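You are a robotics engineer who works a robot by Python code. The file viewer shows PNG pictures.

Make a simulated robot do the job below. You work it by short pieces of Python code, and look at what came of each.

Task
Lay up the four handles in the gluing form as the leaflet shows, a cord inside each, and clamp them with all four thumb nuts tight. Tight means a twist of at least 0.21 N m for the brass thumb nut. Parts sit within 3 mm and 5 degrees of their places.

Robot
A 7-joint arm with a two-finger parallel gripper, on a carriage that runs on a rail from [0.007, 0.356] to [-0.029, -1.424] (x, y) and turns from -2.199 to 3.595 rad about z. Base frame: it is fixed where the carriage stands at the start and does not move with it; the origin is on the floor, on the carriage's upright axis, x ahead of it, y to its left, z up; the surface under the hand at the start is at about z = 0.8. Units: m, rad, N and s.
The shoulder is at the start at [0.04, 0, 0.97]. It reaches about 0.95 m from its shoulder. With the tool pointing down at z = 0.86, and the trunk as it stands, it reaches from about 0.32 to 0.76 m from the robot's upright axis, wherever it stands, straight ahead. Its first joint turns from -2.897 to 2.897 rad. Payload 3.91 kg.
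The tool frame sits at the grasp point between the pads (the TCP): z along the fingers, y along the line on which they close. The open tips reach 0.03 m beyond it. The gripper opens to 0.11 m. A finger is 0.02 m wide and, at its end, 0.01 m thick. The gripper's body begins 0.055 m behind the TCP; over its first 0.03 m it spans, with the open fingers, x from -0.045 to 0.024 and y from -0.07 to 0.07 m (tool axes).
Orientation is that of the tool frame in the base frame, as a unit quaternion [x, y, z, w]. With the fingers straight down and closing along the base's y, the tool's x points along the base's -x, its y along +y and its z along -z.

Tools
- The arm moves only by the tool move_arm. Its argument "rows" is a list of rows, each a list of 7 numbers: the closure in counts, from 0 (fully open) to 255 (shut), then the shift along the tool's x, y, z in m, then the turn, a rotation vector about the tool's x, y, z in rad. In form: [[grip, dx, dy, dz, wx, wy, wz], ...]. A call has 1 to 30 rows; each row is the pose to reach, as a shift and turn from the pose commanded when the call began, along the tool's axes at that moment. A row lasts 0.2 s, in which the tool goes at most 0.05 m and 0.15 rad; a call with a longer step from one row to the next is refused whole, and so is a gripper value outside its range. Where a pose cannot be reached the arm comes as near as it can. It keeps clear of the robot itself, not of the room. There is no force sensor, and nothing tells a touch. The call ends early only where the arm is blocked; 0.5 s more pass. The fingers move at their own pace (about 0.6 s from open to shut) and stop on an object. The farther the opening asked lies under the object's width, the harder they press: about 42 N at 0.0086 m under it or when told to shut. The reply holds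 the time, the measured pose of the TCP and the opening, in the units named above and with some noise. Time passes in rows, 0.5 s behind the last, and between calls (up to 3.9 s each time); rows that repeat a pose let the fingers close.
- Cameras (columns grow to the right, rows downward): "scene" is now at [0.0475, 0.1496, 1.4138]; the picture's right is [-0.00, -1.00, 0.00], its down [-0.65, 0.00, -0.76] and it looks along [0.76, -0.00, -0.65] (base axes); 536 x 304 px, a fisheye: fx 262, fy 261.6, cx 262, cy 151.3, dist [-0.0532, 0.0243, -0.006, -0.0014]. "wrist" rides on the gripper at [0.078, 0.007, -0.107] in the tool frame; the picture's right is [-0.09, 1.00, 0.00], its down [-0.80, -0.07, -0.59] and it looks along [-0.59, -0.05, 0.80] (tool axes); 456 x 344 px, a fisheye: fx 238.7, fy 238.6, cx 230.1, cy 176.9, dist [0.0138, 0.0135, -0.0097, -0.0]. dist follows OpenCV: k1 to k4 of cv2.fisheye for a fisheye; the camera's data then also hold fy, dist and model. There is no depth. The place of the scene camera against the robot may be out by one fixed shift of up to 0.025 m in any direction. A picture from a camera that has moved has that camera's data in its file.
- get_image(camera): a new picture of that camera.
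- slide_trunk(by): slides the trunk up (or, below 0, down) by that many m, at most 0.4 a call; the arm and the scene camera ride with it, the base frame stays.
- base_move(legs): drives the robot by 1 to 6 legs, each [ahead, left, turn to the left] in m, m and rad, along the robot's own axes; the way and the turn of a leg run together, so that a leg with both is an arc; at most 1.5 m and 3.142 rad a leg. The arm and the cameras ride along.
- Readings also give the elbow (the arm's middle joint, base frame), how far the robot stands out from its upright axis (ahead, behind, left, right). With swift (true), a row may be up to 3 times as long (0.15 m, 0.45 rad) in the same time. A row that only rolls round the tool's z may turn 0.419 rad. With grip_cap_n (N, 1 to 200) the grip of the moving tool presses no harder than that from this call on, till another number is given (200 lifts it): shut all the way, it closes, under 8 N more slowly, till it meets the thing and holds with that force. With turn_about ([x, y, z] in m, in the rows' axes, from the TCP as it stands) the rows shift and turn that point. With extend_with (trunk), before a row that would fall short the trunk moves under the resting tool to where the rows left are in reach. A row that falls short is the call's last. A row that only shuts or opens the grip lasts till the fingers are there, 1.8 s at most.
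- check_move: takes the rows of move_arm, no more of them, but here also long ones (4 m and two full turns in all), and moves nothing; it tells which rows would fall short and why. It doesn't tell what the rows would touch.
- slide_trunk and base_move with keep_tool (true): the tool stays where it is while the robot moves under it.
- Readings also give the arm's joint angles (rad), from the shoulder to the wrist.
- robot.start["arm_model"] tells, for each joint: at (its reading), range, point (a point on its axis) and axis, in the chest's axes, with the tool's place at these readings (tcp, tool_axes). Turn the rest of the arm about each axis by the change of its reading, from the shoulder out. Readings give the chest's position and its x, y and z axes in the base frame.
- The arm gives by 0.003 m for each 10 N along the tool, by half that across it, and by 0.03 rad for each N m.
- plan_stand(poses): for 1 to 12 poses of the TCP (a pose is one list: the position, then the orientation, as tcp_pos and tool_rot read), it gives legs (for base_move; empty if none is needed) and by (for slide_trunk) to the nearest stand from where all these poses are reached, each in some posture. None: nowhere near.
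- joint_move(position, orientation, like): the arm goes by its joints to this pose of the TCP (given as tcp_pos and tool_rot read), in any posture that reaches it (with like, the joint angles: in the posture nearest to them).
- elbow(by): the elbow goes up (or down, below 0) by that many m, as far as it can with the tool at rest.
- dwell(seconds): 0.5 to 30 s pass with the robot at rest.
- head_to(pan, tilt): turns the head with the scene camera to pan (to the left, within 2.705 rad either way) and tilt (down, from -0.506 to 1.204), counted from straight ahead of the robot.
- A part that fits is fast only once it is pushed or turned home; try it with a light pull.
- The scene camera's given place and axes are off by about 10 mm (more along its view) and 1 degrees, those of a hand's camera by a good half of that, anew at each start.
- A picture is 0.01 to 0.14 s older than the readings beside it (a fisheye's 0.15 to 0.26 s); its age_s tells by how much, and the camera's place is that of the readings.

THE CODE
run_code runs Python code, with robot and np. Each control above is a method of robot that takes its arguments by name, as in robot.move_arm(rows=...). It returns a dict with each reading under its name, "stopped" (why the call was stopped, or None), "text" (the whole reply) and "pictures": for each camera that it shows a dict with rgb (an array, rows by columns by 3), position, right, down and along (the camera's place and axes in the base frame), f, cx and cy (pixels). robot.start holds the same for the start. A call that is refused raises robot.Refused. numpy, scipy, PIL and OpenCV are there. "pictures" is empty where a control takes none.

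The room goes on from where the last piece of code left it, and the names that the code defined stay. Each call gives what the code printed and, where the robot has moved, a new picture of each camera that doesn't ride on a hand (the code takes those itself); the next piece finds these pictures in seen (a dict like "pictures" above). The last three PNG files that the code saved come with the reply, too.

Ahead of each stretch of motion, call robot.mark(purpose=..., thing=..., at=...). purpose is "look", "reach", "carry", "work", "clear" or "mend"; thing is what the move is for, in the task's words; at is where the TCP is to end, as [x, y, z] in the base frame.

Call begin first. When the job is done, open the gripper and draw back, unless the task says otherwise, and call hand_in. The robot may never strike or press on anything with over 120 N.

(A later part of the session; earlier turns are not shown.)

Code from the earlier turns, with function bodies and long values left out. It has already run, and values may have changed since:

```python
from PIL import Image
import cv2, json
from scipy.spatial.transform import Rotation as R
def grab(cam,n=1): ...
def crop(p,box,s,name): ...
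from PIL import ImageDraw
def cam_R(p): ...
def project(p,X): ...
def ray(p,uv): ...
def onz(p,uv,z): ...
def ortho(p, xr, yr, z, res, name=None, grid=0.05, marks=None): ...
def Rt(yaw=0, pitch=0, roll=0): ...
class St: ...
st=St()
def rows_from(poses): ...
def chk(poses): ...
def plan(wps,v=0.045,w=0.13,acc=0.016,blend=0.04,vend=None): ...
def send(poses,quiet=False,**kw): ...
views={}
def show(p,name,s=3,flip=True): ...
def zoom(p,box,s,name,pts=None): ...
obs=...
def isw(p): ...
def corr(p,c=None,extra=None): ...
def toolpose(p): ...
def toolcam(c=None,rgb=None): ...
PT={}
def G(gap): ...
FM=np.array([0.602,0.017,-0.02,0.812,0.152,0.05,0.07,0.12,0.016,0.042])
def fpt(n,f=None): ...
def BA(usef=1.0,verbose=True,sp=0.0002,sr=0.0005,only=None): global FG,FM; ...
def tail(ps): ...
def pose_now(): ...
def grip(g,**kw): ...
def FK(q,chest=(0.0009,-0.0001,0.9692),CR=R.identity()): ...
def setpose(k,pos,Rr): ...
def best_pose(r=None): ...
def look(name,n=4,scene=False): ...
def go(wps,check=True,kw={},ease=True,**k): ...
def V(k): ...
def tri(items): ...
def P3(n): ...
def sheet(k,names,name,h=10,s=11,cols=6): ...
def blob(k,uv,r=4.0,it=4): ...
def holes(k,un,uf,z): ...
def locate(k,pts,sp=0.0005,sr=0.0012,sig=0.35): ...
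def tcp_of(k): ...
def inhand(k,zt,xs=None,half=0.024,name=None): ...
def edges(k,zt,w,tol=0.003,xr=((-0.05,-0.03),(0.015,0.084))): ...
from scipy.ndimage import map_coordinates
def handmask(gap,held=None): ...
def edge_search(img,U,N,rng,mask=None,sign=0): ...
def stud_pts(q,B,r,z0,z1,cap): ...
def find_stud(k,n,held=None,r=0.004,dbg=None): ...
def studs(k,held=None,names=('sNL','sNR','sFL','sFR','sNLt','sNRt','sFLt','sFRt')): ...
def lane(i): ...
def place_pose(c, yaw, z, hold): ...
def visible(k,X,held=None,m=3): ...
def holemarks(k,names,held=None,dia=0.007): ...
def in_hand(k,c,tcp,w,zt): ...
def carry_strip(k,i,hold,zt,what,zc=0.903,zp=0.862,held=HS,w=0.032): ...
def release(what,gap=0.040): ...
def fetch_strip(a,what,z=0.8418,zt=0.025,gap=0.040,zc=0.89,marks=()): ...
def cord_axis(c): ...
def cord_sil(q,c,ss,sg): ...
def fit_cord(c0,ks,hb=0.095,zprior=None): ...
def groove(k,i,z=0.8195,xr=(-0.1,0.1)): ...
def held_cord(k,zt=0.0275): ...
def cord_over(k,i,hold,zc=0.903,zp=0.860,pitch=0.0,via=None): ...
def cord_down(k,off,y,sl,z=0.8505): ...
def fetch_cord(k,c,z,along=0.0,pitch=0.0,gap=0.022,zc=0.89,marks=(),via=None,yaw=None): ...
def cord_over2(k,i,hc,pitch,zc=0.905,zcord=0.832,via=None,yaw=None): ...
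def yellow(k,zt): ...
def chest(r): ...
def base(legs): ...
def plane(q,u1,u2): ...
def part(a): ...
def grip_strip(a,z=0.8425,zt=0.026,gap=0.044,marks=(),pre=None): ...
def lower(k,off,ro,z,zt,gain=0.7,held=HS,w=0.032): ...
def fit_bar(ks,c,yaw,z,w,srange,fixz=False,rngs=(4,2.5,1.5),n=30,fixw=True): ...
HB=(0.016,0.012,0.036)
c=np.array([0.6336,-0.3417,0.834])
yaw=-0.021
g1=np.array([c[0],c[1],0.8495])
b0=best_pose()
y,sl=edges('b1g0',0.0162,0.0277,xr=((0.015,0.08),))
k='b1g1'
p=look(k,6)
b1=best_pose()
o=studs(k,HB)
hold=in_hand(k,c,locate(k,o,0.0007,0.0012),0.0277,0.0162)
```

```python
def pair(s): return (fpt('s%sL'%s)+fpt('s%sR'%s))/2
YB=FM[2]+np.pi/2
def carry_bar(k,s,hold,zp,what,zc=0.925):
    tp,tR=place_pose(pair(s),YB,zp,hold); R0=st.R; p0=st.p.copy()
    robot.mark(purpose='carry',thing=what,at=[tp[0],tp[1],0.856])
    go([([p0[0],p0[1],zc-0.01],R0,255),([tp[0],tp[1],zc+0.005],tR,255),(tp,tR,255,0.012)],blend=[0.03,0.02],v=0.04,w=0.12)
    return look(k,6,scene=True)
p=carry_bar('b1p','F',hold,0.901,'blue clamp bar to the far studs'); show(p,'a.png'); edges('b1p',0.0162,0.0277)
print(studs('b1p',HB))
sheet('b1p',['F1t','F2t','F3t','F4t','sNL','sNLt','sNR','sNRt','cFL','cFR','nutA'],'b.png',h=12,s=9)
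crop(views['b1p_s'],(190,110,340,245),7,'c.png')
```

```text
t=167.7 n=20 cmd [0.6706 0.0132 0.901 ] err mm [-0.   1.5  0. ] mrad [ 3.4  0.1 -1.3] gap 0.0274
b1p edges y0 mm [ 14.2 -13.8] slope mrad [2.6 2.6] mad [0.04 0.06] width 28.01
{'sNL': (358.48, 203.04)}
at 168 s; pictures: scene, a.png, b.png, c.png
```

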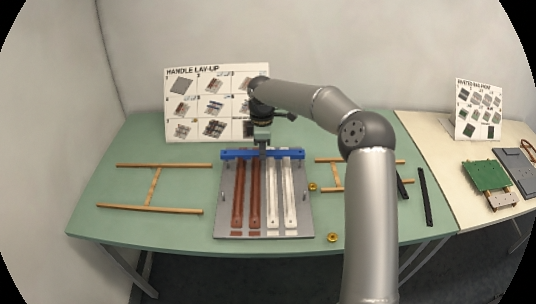

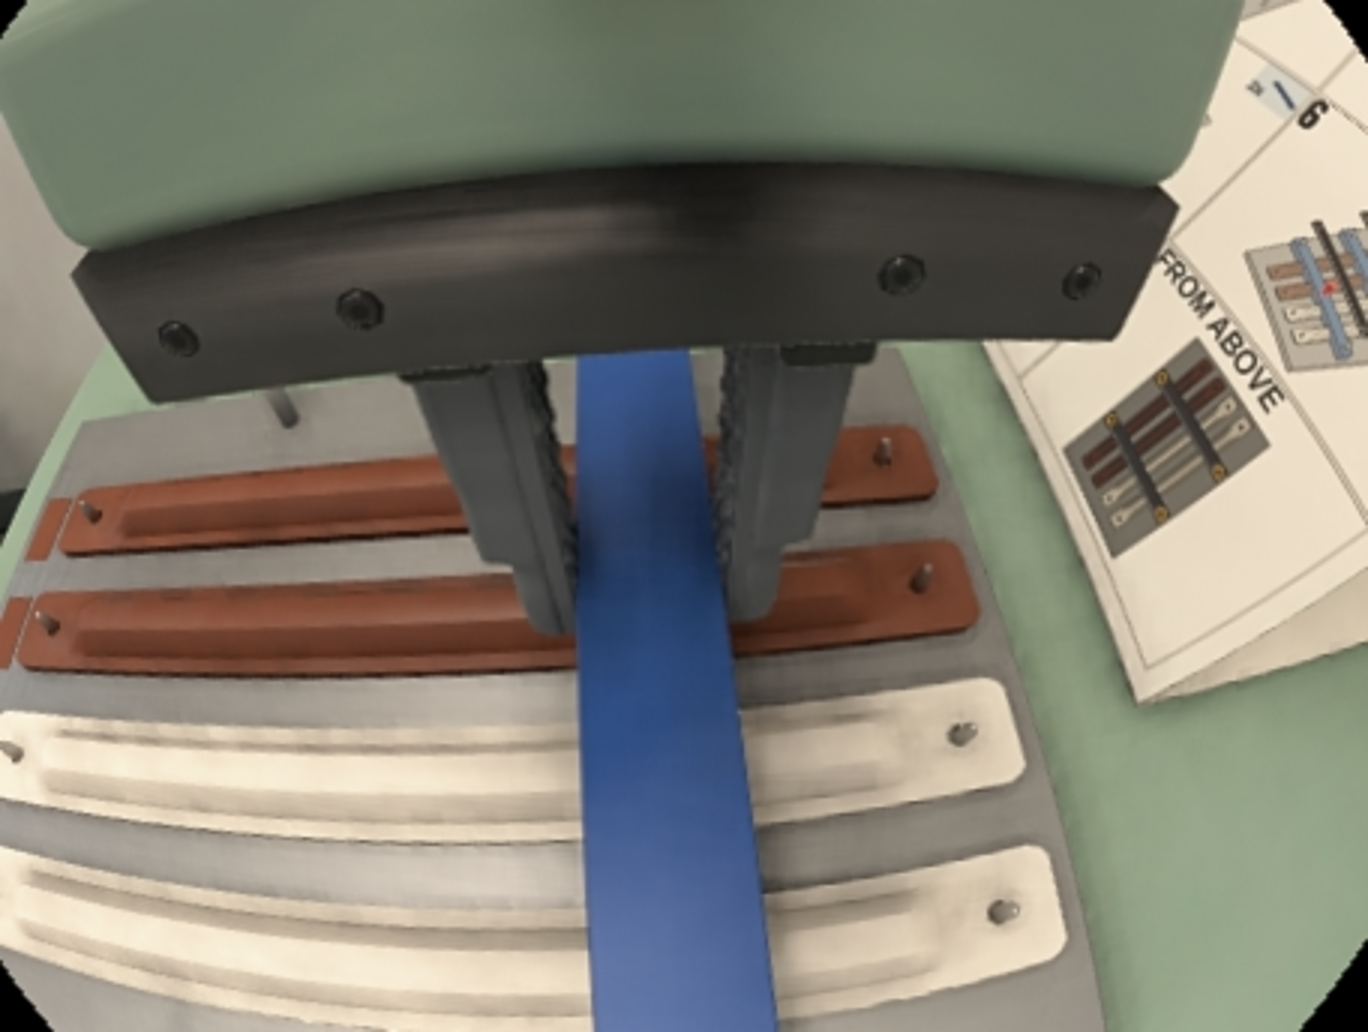

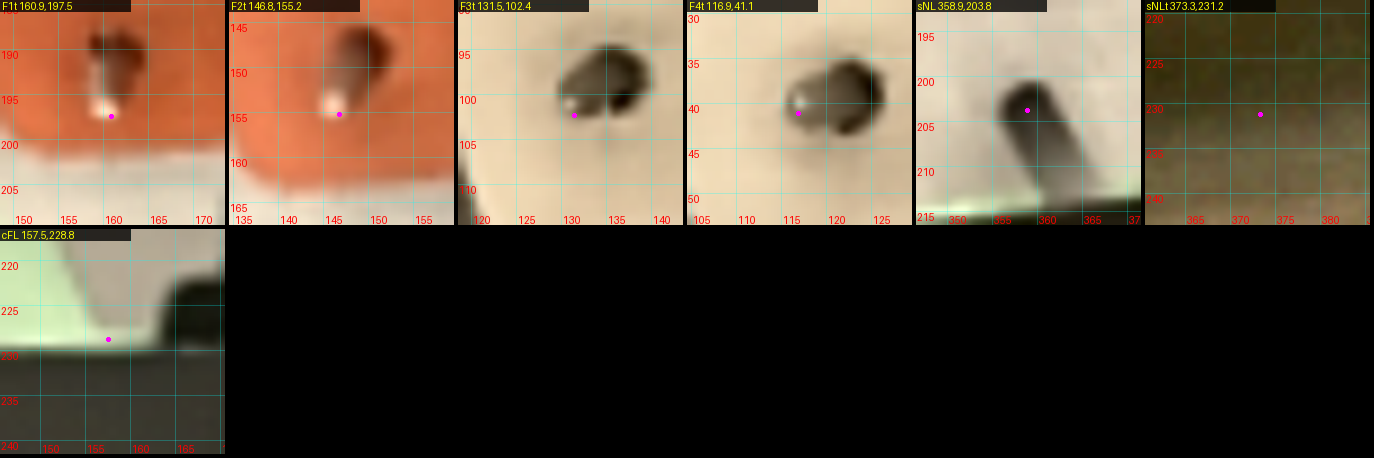

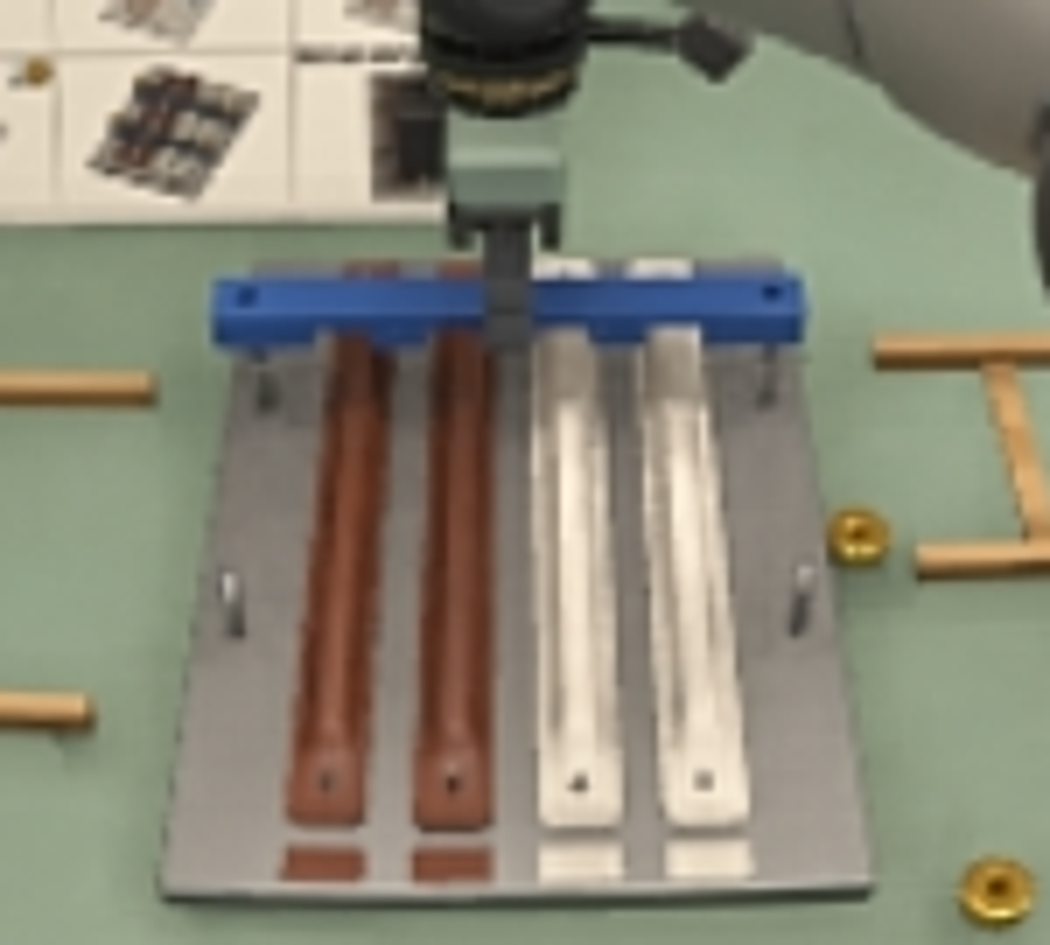

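```python
def tips(k,names=None,held=None,rad=2.6):
    a=views[k]['rgb'].astype(np.float32).mean(2); d=cv2.GaussianBlur(a,(0,0),0.7)-cv2.GaussianBlur(a,(0,0),1.4); o={}
    for n in names or [s+str(i)+'t' for s in 'FN' for i in(1,2,3,4)]:
        u=visible(k,fpt(n),held,2)
        if u is None: continue
        g=np.arange(-rad,rad+.01,0.1); X,Y=np.meshgrid(u[0]+g,u[1]+g); v=map_coordinates(d,[Y,X],order=3); v[np.hypot(X-u[0],Y-u[1])>rad]=-99
        j=np.unravel_index(v.argmax(),v.shape)
        if v[j]>2 and np.hypot(X[j]-u[0],Y[j]-u[1])<rad-0.2: o[n]=(round(float(X[j]),2),round(float(Y[j]),2))
    return o
k='b1p'; print(tips(k,held=HB))
o=dict(F1t=(160.1,196.9),F2t=(146.1,154.2),F3t=(131.1,101.1),F4t=(117.1,40.0),sNL=(358.48,203.04)); o.update({n:u for n,u in tips(k,['N1t','N2t'],HB).items()}); obs[k]=o
sheet(k,['N1t','N2t','N3t'],'a.png',h=12,s=9)
obs['b1g1']=dict(b2n=(120.83,35.75),k2f=(2.7,168.6))
obs['C4g']=holemarks('C4g',['nutB','nutD'],dia=0.008)
BA(1.0,False,sp=0.0006,sr=0.0012)
c=PT['b1n']+0.12*(PT['b1f']-PT['b1n'])/np.linalg.norm(PT['b1f']-PT['b1n']); a,A=tcp_of('b1g1'); y,sl=edges('b1p',0.0162,0.0277)
hold=dict(x=A.inv().apply(c-a)[0],y=y,sl=sl); print(hold)
def bar_off(k,s,hold):
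    a,A=tcp_of(k); out=[]
    for sg,n in((-1,'L'),(1,'R')):
        h=a+A.apply([hold['x']+sg*0.12,hold['y']+sg*0.12*hold['sl'],0.035]); out.append(h-fpt('s%s%st'%(s,n)))
    out=np.array(out); print('holes minus stud tops mm: left',np.round(out[0]*1000,2),'right',np.round(out[1]*1000,2))
    return np.r_[out.mean(0)[:2],0],np.array([0,0,-(out[0,0]-out[1,0])/0.24])
off,ro=bar_off('b1p','F',hold); print(off,ro)
```

```text
{'F2t': (146.12, 154.24), 'F4t': (117.3, 39.94), 'N1t': (428.14, 175.92), 'N2t': (442.95, 138.72)}
cost 91.4 w [-5.5 -0.2  4.8 -4.3  0.9 -1.2] sd [0.2 0.6 0.9 1.  0.8 0.8]
s [  9.1 -11.1  -9.5  -4.1   3.2  24.8]
form [ 0.6008  0.0143 -0.0196  0.8153  0.1517  0.05    0.07    0.1201  0.0145  0.0441] sd [0.4 0.3 0.8 1.1 0.2 0.1 0.1 0.1 0.2 0.2]
cam in tool [ 0.0755  0.0009 -0.1026] FG [0.0094 0.0009 0.0295] finger res max 0.68
  form1 rms 0.18 [-0.  -1.2  0.2 -0.9  1.2 -0.8] {}
  w0 rms 0.23 [ 0.3  0.3  0.1  0.1 -0.5  0.4] {}
  leaf1 rms 0.35 [-1.1 -0.5  0.2 -0.9  0.6 -1.2] {'cFR': [-0.9, 0.2]}
  s0 rms 0.22 [-0.  -0.   0.   0.   0.  -0.1] {}
  c1h2 rms 0.18 [-0.6 -0.   0.6  0.2 -0.7  3.1] {}
  c1g rms 0.15 [ 0.   0.4 -0.1 -0.1 -0.5 -0.7] {}
  L1h rms 0.15 [-0.2 -0.   0.7 -0.5  0.1 -0.2] {}
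  L1g0 rms 0.20 [-0.   1.6  0.9  0.3  0.3  0.6] {}
  L2h rms 0.15 [ 0.   0.3 -0.2  0.2  0.1  0.1] {}
  L1p rms 0.08 [ 0.8 -0.4 -0.3 -0.3 -0.2 -0.2] {}
  c1over rms 0.05 [-0.4 -0.1 -0.1 -0.4  0.1  0. ] {}
  cordh rms 0.11 [-0.1 -0.1 -0.2  0.1 -0.   0.4] {}
  cords rms 0.24 [ 0.9  0.3 -1.1  0.5 -0.6 -0.3] {}
  left0 rms 0.12 [-0.2  0.1 -0.1  0.2 -0.  -0.2] {}
  U1h rms 0.09 [ 0.1  0.3 -0.3  0.8 -0.1  0.4] {}
  barh rms 0.09 [ 0.1  0.2  0.6  0.4  0.1 -0.4] {}
  C3g rms 0.10 [-0.1 -0.4 -0.4 -0.2  0.1  0.6] {}
  C2g rms 0.07 [-0.2 -0.4  0.2 -0.2  0.  -1.1] {}
  b1p rms 0.22 [0.1 0.4 0.4 0.1 0.1 0.8] {}
  b1g1 rms 0.06 [ 0.1  0.1 -0.3  0.3  0.1 -0.2] {}
  C4g rms 0.09 [ 0.3 -0.6 -0.5 -0.2 -0.2 -0.2] {}
b1p edges y0 mm [ 14.16 -13.74] slope mrad [2.9 2.8] mad [0.05 0.06] width 27.91
{'x': np.float64(-0.00032512678751944816), 'y': np.float64(0.00020956318357355942), 'sl': np.float64(0.002840457393462163)}
holes minus stud tops mm: left [-0.19  2.53  7.37] right [-0.55  2.76  6.52]
[-0.00037033  0.00264548  0.        ] [ 0.          0.         -0.00150423]
at 168 s; pictures: a.png
```

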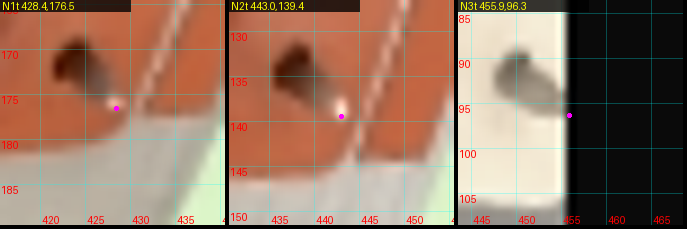

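```python
def relocate(k,held=HB):
    o=studs(k,held,('sNL','sNR','sFL','sFR')); o.update(tips(k,held=held)); print(list(o)); return locate(k,o,0.0007,0.0013)
go([(st.p-0.8*off+[0,0,-0.0042],R.from_rotvec(-0.6*ro)*st.R,255,0.003)])
p=look('b1p2',6); relocate('b1p2'); off,ro=bar_off('b1p2','F',hold)
```

```text
t=168.8 n=4 cmd [0.6709 0.0111 0.8968] err mm [-0.4  1.4  0.3] mrad [ 3.8 -0.1 -2.3] gap 0.0274
['F2t', 'F4t', 'N1t', 'N2t']
b1p2 shift [-0.2 -0.4  0.3 -0.2  0.3  0. ] res [ 0.4 -0.  -0.3 -0.1  0.1  0.  -0.1  0.1]
holes minus stud tops mm: left [-0.41 -0.57  3.38] right [-0.97 -0.33  2.52]
at 169 s; pictures: scene
```

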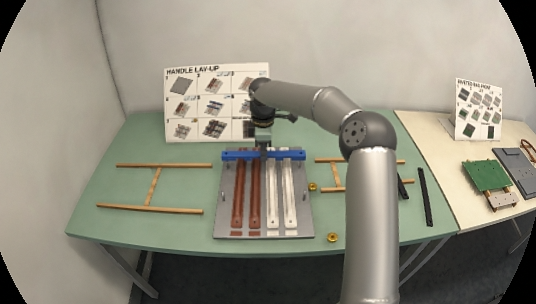

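```python
t1=st.p-0.7*off; R1=R.from_rotvec(-0.5*ro)*st.R
go([(t1+[0,0,-0.002],R1,255,0.003),(t1+[0,0,-0.011],R1,255,0.004)],blend=0.001)
p=look('b1p3',4,scene=True); relocate('b1p3'); edges('b1p3',0.0162,0.0277); bar_off('b1p3','F',hold); crop(views['b1p3_s'],(190,110,340,245),7,'c.png')
```

```text
t=170.0 n=5 cmd [0.6714 0.0114 0.8858] err mm [ 0.   0.7 -0.4] mrad [ 4.3  1.1 -1.2] gap 0.0274
['F2t', 'F4t', 'N1t']
b1p3 shift [-0.2  0.8 -0.2  0.5  1.2 -0.1] res [-0.4 -0.6  0.4  0.6  0.3  0.1]
b1p3 edges y0 mm [ 14.17 -13.76] slope mrad [2.9 3.3] mad [0.05 0.06] width 27.93
holes minus stud tops mm: left [ 0.04  0.41 -8.67] right [ 0.    0.64 -9.83]
at 170 s; pictures: scene, c.png
```

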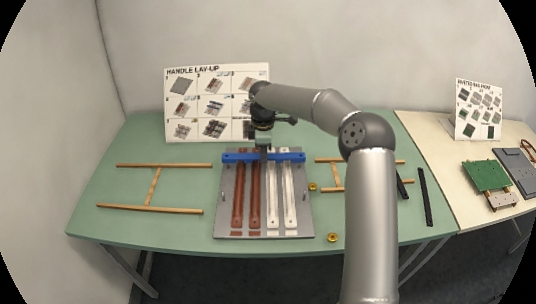

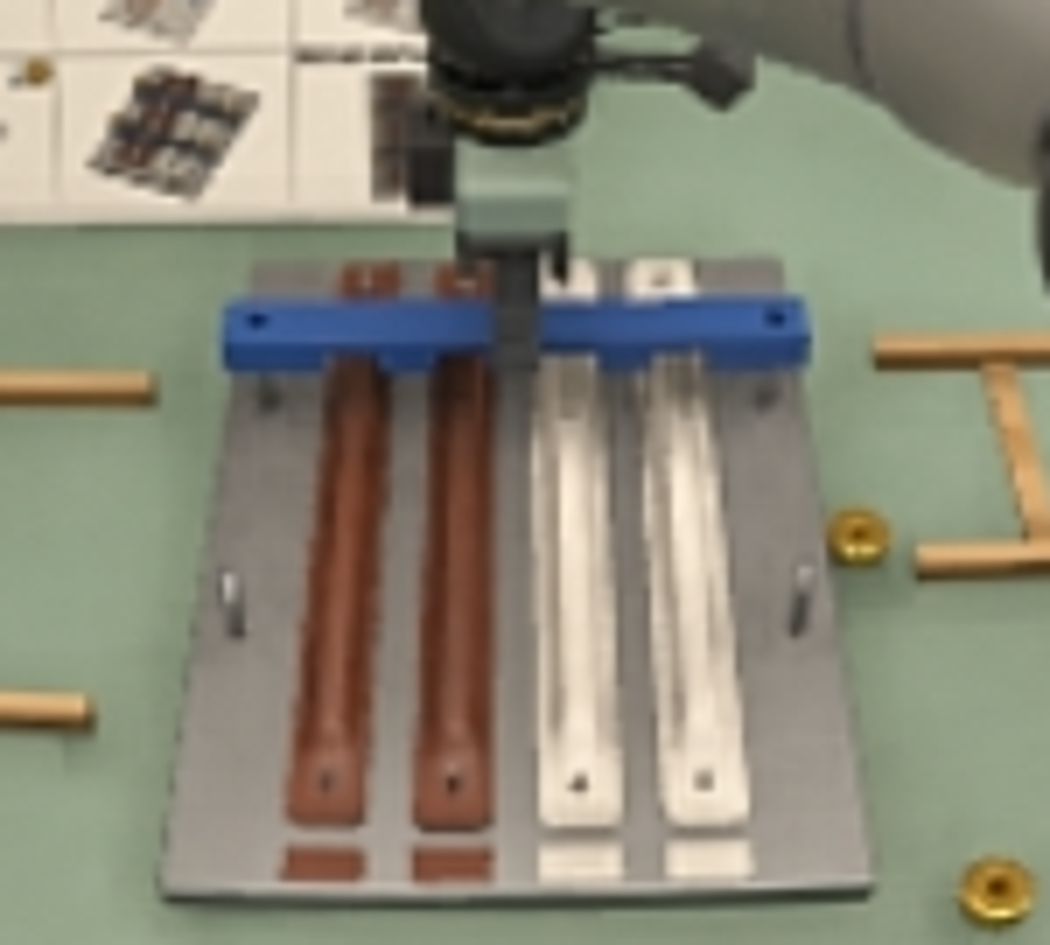

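```python
go([([st.p[0],st.p[1]-0.0003,0.8545],st.R,255,0.008)])
p=look('b1d',4,scene=True); relocate('b1d'); edges('b1d',0.0162,0.0277); print(tcp_of('b1d')[0]); crop(views['b1d_s'],(190,110,340,245),7,'c.png'); show(p,'a.png',2)
```

```text
t=171.5 n=7 cmd [0.6714 0.0111 0.8545] err mm [-0.1  0.7 24.9] mrad [ -0.1 -10.1  -4. ] gap 0.0274
['F2t', 'N1t']
b1d shift [-0.   0.6  1.1  0.6  0.4 -0.2] res [-0.   0.   0.1  0.2]
b1d edges y0 mm [ 13.96 -13.89] slope mrad [0.7 2. ] mad [0.04 0.06] width 27.85
[0.67121954 0.01247474 0.88057452]
at 172 s; pictures: scene, c.png, a.png
```

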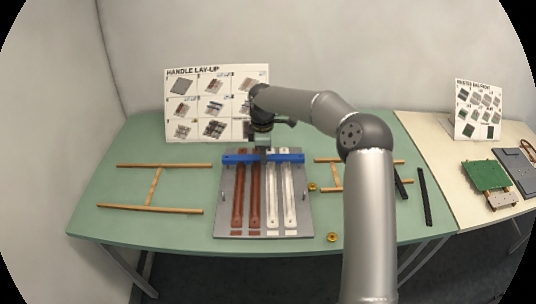

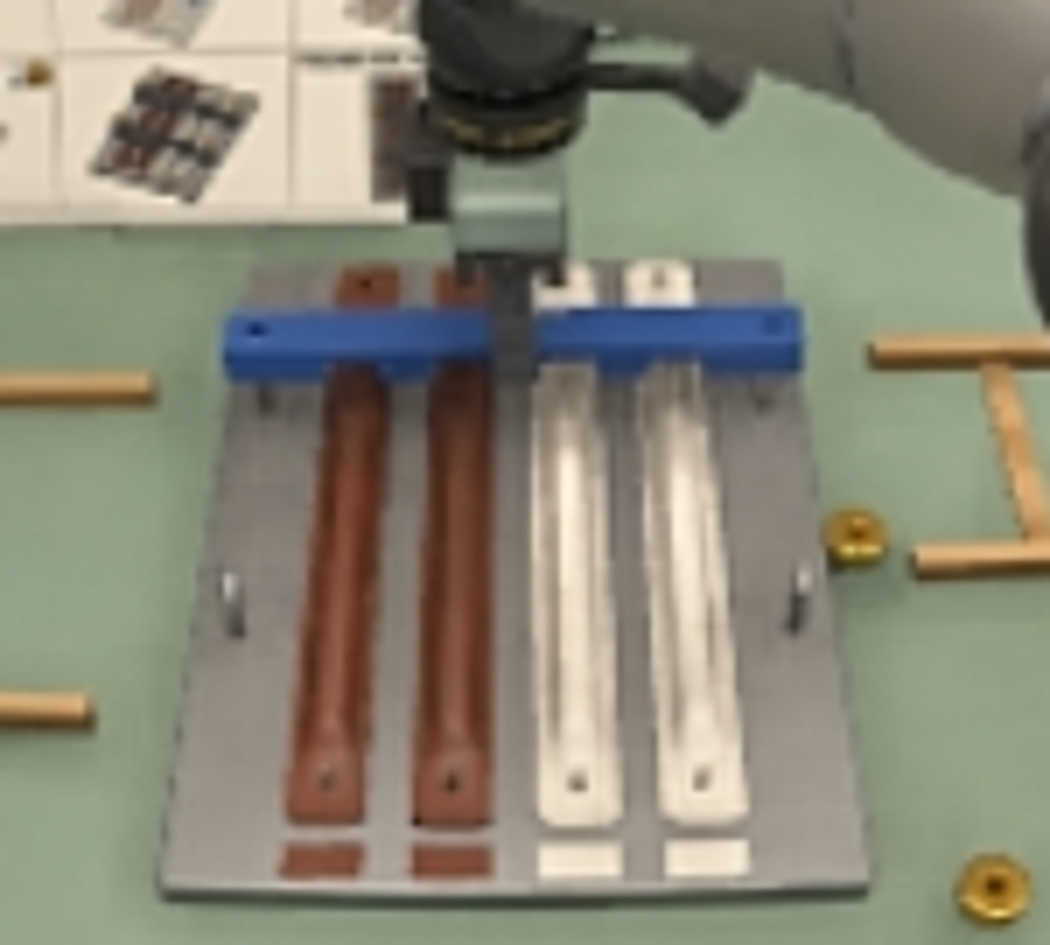

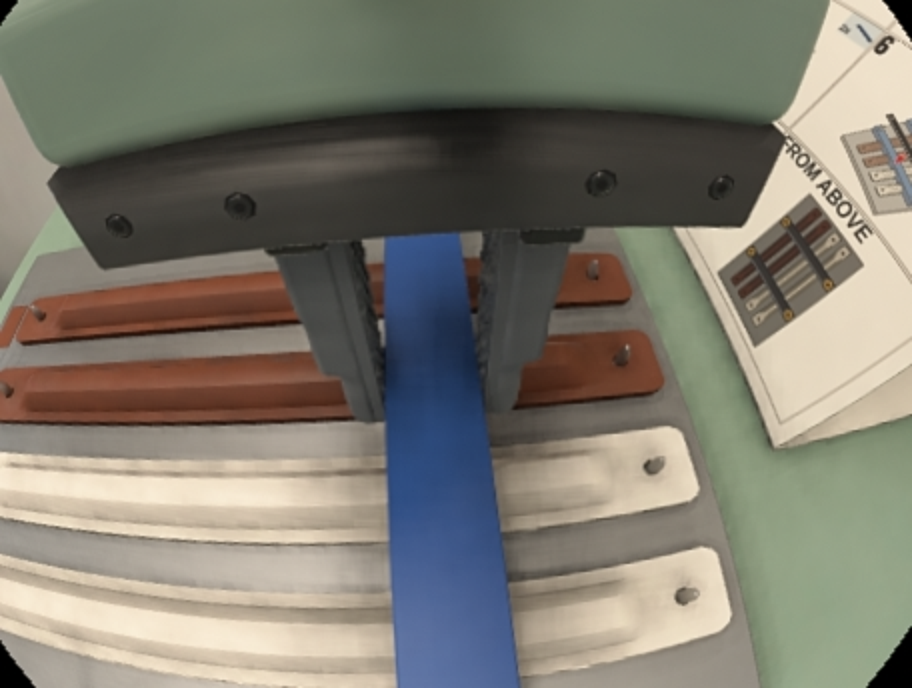

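```python
print(st.last['text'])
robot.mark(purpose='mend',thing='blue clamp bar stuck on the studs',at=[st.p[0],st.p[1],0.882])
go([([st.p[0],st.p[1],0.882],st.R,255,0.012)])
p=look('b1e',6,scene=True); relocate('b1e'); edges('b1e',0.0162,0.0277); print(tcp_of('b1e')[0]); bar_off('b1e','F',hold)
crop(views['b1e_s'],(205,135,320,185),12,'c.png')
def studstrip(k,n):
    q=V(k); B=fpt(n); h=(B-q['position'])[:2]; h/=np.linalg.norm(h); t=np.array([-h[1],h[0],0])
    zs=np.arange(0.052,-0.006,-0.0001); ws=np.arange(-0.008,0.008,0.0001); Z,W=np.meshgrid(zs,ws,indexing='ij')
    uv=project(q,B+W[...,None]*t+Z[...,None]*np.array([0,0,1.])).astype(np.float32); return cv2.remap(q['rgb'],uv[...,0],uv[...,1],cv2.INTER_CUBIC)
ims=[studstrip(k,n) for k,n in(('L2g1','sNL'),('L1d','sNL'),('L1g0','sFL'),('L3d','sNR'),('c1g','sFR'),('C2g','sFR'),('c1rel','sFR'),('U2d','sNR'))]
I=Image.fromarray(np.concatenate(ims,1)); d=ImageDraw.Draw(I,'RGBA')
for z in range(0,50,10): v=(52-z)*10; d.line([(0,v),(I.width,v)],fill=(0,255,255,60)); d.text((2,v),str(z),fill=(255,0,0,255))
I.save('a.png')
zoom(views['c1over'],(0,30,150,240),5,'b.png')
```

```text
clock: 171.5
tcp_pos: [0.6712, 0.0116, 0.8808]
tool_rot: [-0.701, 0.713, -0.004, 0.004]
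finger_gap: 0.0274
joint angles: [0.187, 0.955, 0.777, 1.173, -0.651, 1.246, -0.984]
elbow: [0.363, -0.1574, 1.1665]
joints allow a turn about the tool's z of: [4.712, -2.269]
trunk travel left (down, up): [-0.415, 0.175]
robot x, y, heading: [-0.0011, -0.1243, 0.003]
stands out: [0.73, 0.209, 0.692, 1.513]
chest position: [-0.005, -0.1243, 0.9696]
chest axes: [[1.0, 0.0039, 0.0029], [-0.0039, 1.0, 0.0007], [-0.0029, -0.0007, 1.0]]
head pan, tilt: [-0.003, 0.71]
t=172.8 n=5 cmd [0.6714 0.0111 0.882 ] err mm [-0.2  1.3  0.3] mrad [ 0.5 -0.2 -0.4] gap 0.0274
['F2t', 'N1t']
b1e shift [-0.1  0.2 -0.6 -0.   0.4 -1. ] res [ 0.1 -0.2 -0.2  0.3]
b1e edges y0 mm [ 14.04 -13.85] slope mrad [-0.3  1.8] mad [0.04 0.06] width 27.88
[0.67110417 0.01261213 0.88174026]
holes minus stud tops mm: left [  0.19  -0.09 -12.67] right [  0.11   0.13 -12.79]
at 173 s; pictures: scene, c.png, a.png, b.png
```

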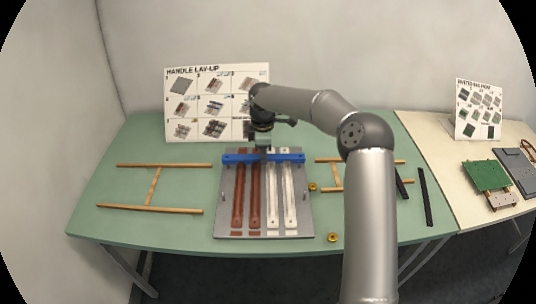

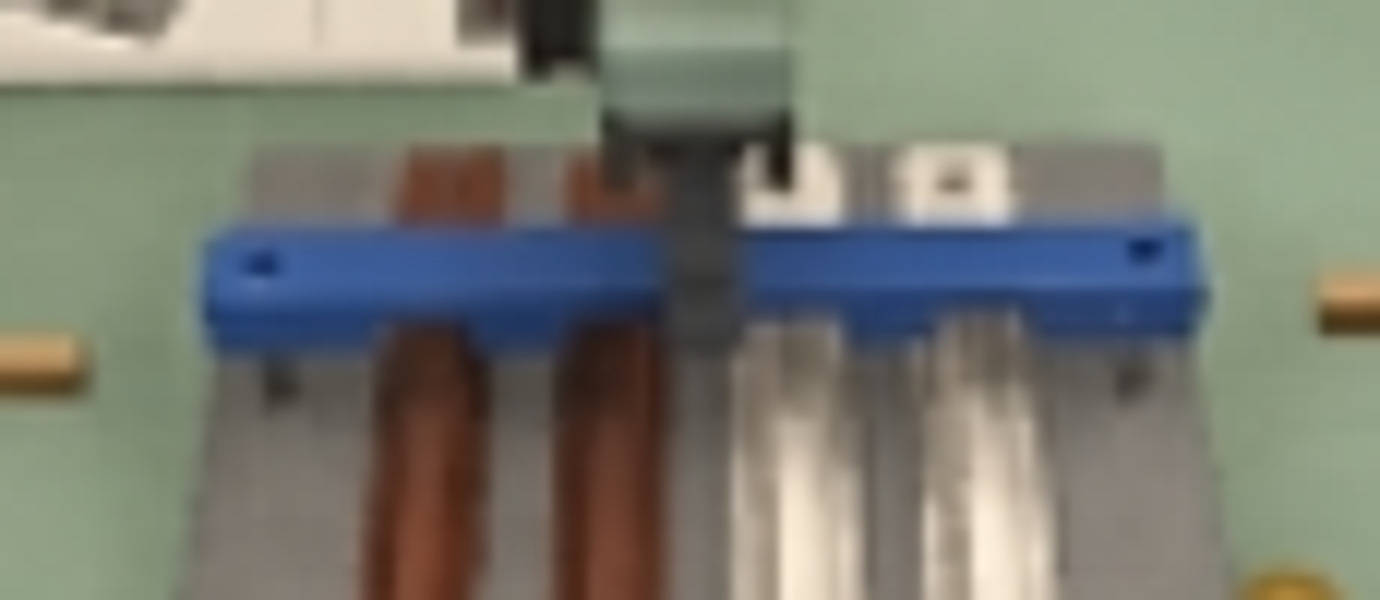

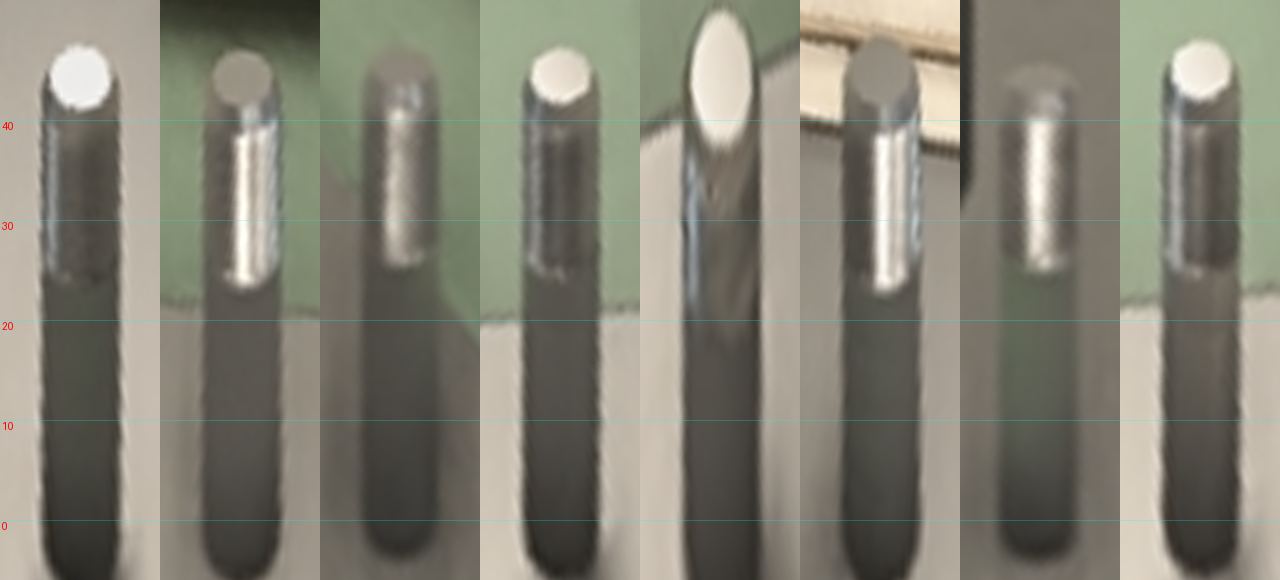

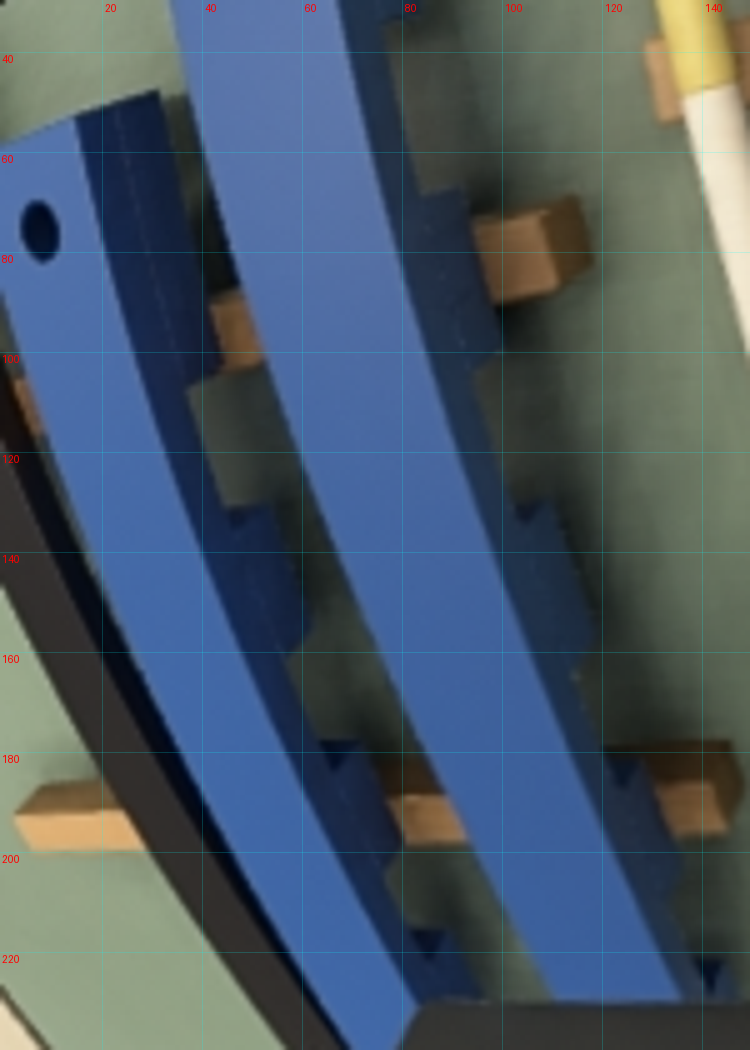

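```python
p0=st.p.copy(); R0=st.R
for dx,dy in((0,0),(0,-0.0016),(0,0.0016),(0.0015,0),(-0.0015,0)):
    send([(np.array([p0[0]+dx,p0[1]+dy,0.8775]),R0,255)]*2,quiet=True); a,A=best_pose()
    print(dx,dy,'tcp',np.round(a,4),'err',np.round((a-st.p)*1000,1),np.round((A*R0.inv()).as_rotvec()*1000,1))
    if a[2]<0.8788: break
p=look('b1w',6,scene=True); relocate('b1w'); edges('b1w',0.0162,0.0277); bar_off('b1w','F',hold)
```

```text
0 0 tcp [0.6704 0.0118 0.8776] err [-1.   0.7  0.1] [ 0.6 -0.2 -2.5]
['F4t', 'N1t']
b1w shift [-0.1 -1.   0.8  0.1  0.7 -3.6] res [-0.  -0.4 -0.   1. ]
b1w edges y0 mm [ 14.04 -13.85] slope mrad [-0.3  1.8] mad [0.03 0.06] width 27.88
holes minus stud tops mm: left [  0.1   -1.93 -15.97] right [ -1.08  -1.68 -16.13]
at 173 s; pictures: scene
```

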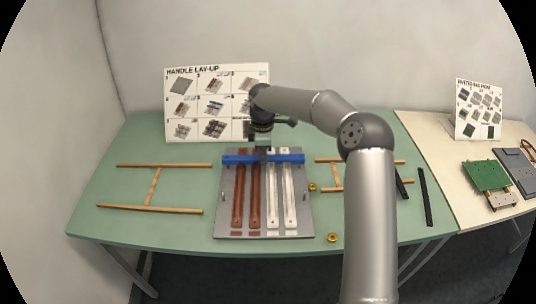

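```python
def creep(z,step=0.008,tol=0.0028):
    """down to z in short steps; stops where the hand stays behind"""
    while st.p[2]>z+1e-5:
        z1=max(z,st.p[2]-step); n=2 if st.p[2]-z1>0.004 else 1
        send([(np.array([st.p[0],st.p[1],st.p[2]+(z1-st.p[2])*(i+1)/n]),st.R,st.g) for i in range(n)],quiet=True); a,A=best_pose(); e=a-st.p
        print('cmd z %.4f'%z1,'tcp',np.round(a,4),'err',np.round(e*1000,1),np.round((A*st.R.inv()).as_rotvec()*1000,1))
        if e[2]>tol: return False
    return True
robot.mark(purpose='carry',thing='blue clamp bar down the far studs',at=[st.p[0],st.p[1],0.856])
print(creep(0.8535))
p=look('b1d2',4,scene=True); edges('b1d2',0.0162,0.0277); crop(views['b1d2_s'],(205,135,320,185),12,'c.png'); show(p,'a.png',2)
```

```text
cmd z 0.8695 tcp [0.6707 0.0125 0.8704] err [-0.6  1.5  0.9] [-0.1 -0.5 -1.8]
cmd z 0.8615 tcp [0.6713 0.0123 0.8605] err [-0.   1.2 -1. ] [-0.2  0.1 -3. ]
cmd z 0.8535 tcp [0.6709 0.0121 0.8552] err [-0.5  1.   1.7] [-0.5 -3.1 -3.2]
True
b1d2 edges y0 mm [ 14.07 -13.84] slope mrad [-0.9  2.3] mad [0.05 0.07] width 27.92
at 176 s; pictures: scene, c.png, a.png
```

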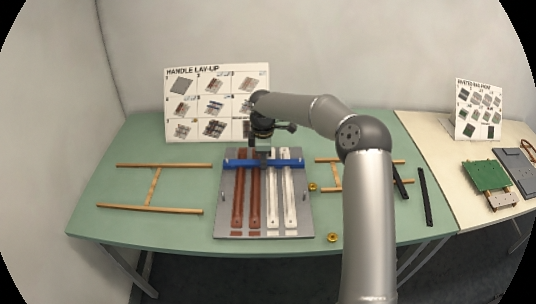

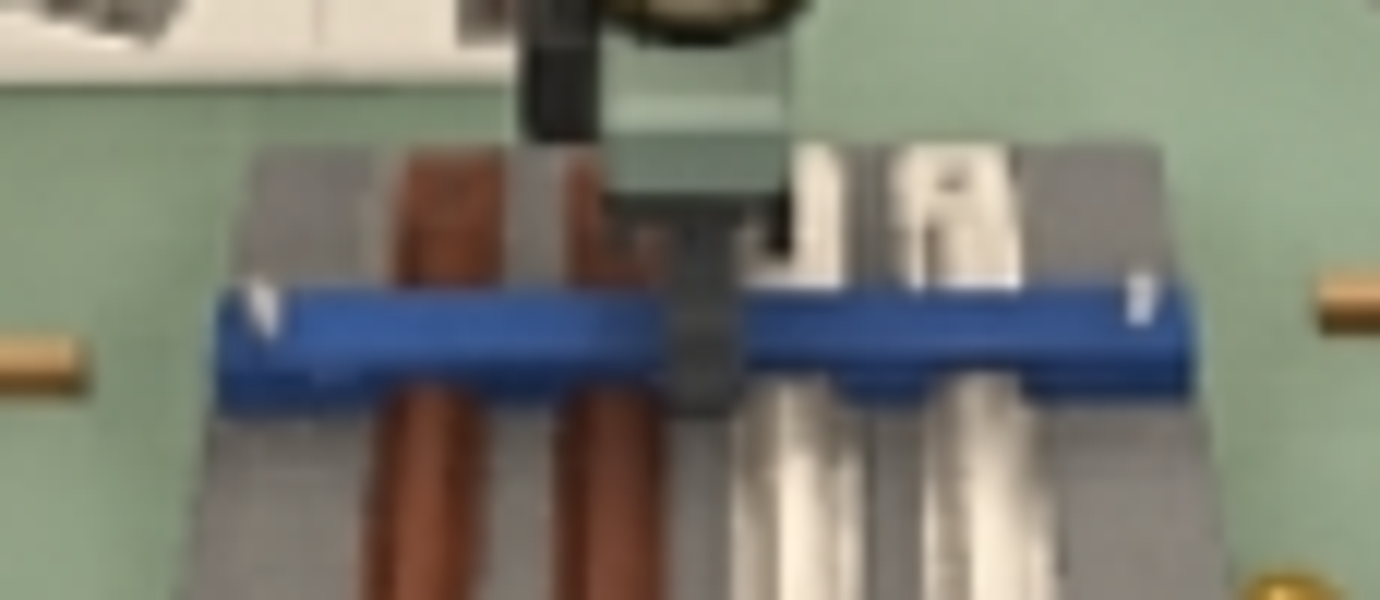

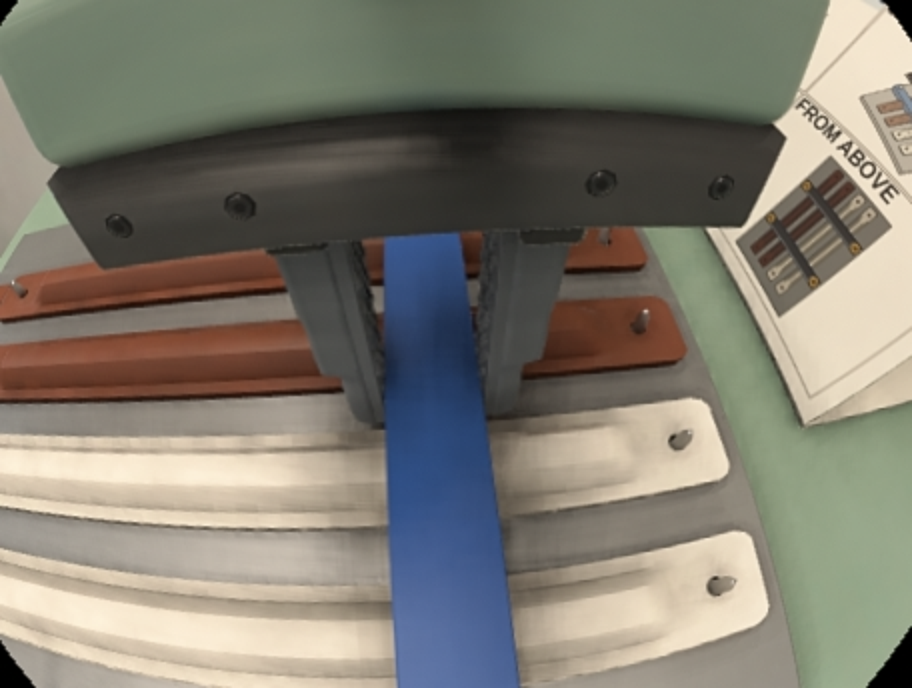

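```python
release('blue clamp bar on the far studs',0.040)
c=(PT['b2n']+PT['b2f'])/2; _,yaw=part('b2'); c=(c+part('b2')[0])/2; g1=np.array([c[0],c[1],0.8495])
robot.mark(purpose='reach',thing='second blue clamp bar',at=list(g1))
go([([st.p[0],st.p[1],0.905],st.R,st.g),([c[0],c[1],0.905],Rt(yaw),G(0.04)),([c[0],c[1],0.873],Rt(yaw),G(0.04),0.02)],blend=0.025)
k='b2h2'; p=look(k); y,sl=edges(k,0.873-0.834,0.028,xr=((0.015,0.084),)); assert abs(y)<0.003
g1=g1+0.6*Rt(yaw).apply([0,y,0]); go([(g1,Rt(yaw-0.5*sl),G(0.04),0.01)],ease=False); b0=best_pose()
grip(255,grip_cap_n=30)
k='b2g1'; p=look(k,6); show(p,'c.png',2); b1=best_pose(); setpose(k,(b0[0]+b1[0])/2,b1[1])
sheet(k,['k1n','k1f','k2f','k2n','nutA','sFRt'],'b.png',h=12,s=9); sheet('b2h2',['k1n','k1f','k2f','k2n','nutA','sFRt','b2n'],'a.png',h=12,s=9)
hold=in_hand(k,c,tcp_of(k),0.028,0.016)
```

```text
t=180.4 n=20 cmd [ 0.6736 -0.4035  0.873 ] err mm [-0.4  2.2 -0.2] mrad [-4.6 -1.   1.1] gap 0.0405
b2h2 edges y0 mm [ 11.94 -15.64] slope mrad [-2.6  4.7] mad [0.04 0.03] width 27.58
t=181.5 n=3 cmd [ 0.6735 -0.4046  0.8495] err mm [-1.4  2.1  0.7] mrad [-3.6 -0.6  2.4] gap 0.0405
t=182.6 n=1 tcp [0.6723, -0.4031, 0.8507] err mm [-1.2  1.5  1.2] rot mrad [ 1.9 -2.1 -0.1] gap 0.0277 stop None
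b2g1 edges y0 mm [ 13.96 -13.75] slope mrad [-1.6  3. ] mad [0.03 0.06] width 27.71
hold x -1.25 y 0.10 mm, slope 0.7 mrad; tcp [ 0.6724 -0.4029  0.8502]
at 183 s; pictures: scene, c.png, b.png, a.png
```

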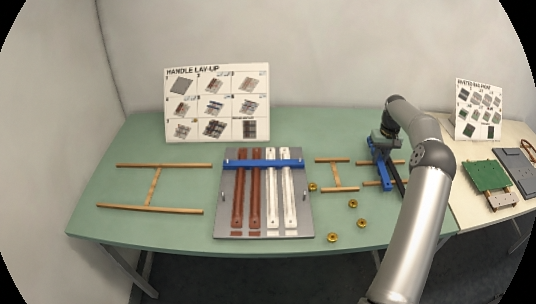

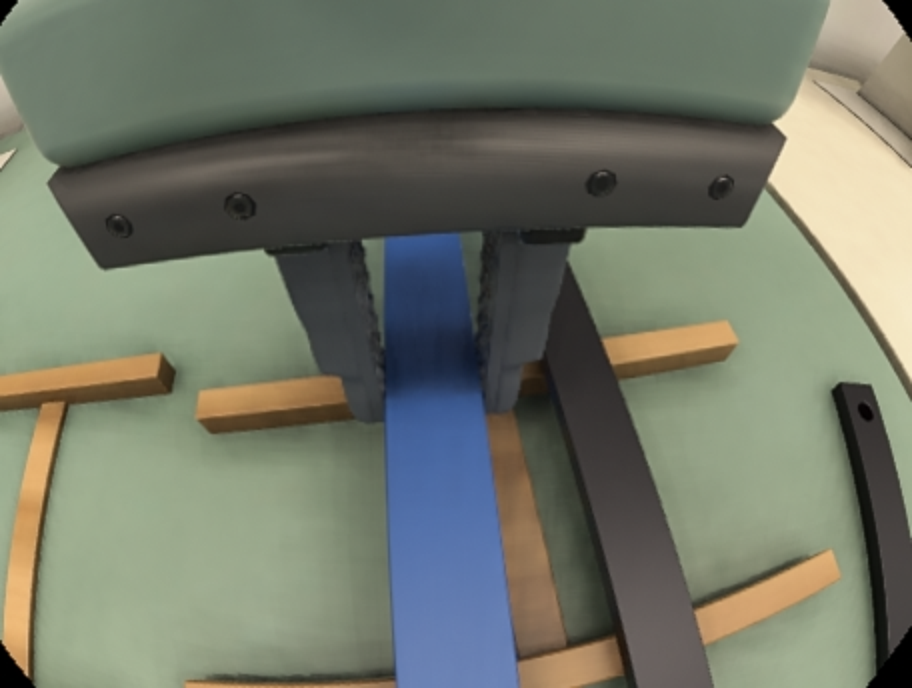

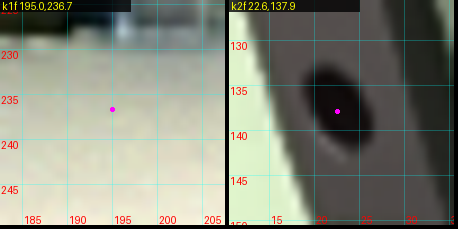

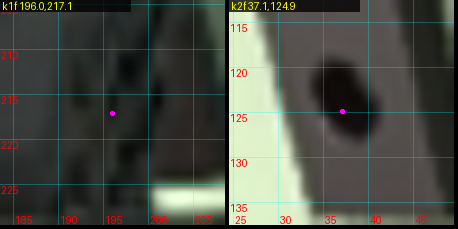

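```python
locate('b2g1',dict(k2f=(22.3,138.1)),0.0005,0.001); hold=in_hand('b2g1',c,tcp_of('b2g1'),0.028,0.016)
st.p=st.p+[-0.0004,0.0012,0]
k='b2p'; p=carry_bar(k,'N',hold,0.899,'second blue clamp bar to the near studs'); show(p,'a.png')
y,sl=edges(k,0.016,0.028); hold.update(y=y,sl=sl); print(tips(k,held=HB))
sheet(k,['N1t','N2t','N3t','N4t','F1t','F2t','F3t','F4t','sFLt','sFRt'],'b.png',h=12,s=9)
```

```text
b2g1 shift [ 0.   0.1 -0.2  0.2  0.   0. ] res [ 0.1 -0. ]
b2g1 edges y0 mm [ 13.96 -13.75] slope mrad [-1.6  3. ] mad [0.03 0.06] width 27.71
hold x -1.26 y 0.10 mm, slope 0.7 mrad; tcp [ 0.6724 -0.4028  0.85  ]
t=187.3 n=21 cmd [0.5309 0.0144 0.899 ] err mm [-0.1 -0.7  1.1] mrad [ 6.2 -0.2 -0.7] gap 0.0277
b2p edges y0 mm [ 14.11 -13.75] slope mrad [1.8 1.3] mad [0.01 0.02] width 27.87
{'F1t': (58.97, 203.91), 'F2t': (39.91, 170.71), 'F3t': (18.6, 131.22), 'N2t': (332.27, 145.46), 'N4t': (345.28, 26.16)}
at 187 s; pictures: scene, a.png, b.png
```

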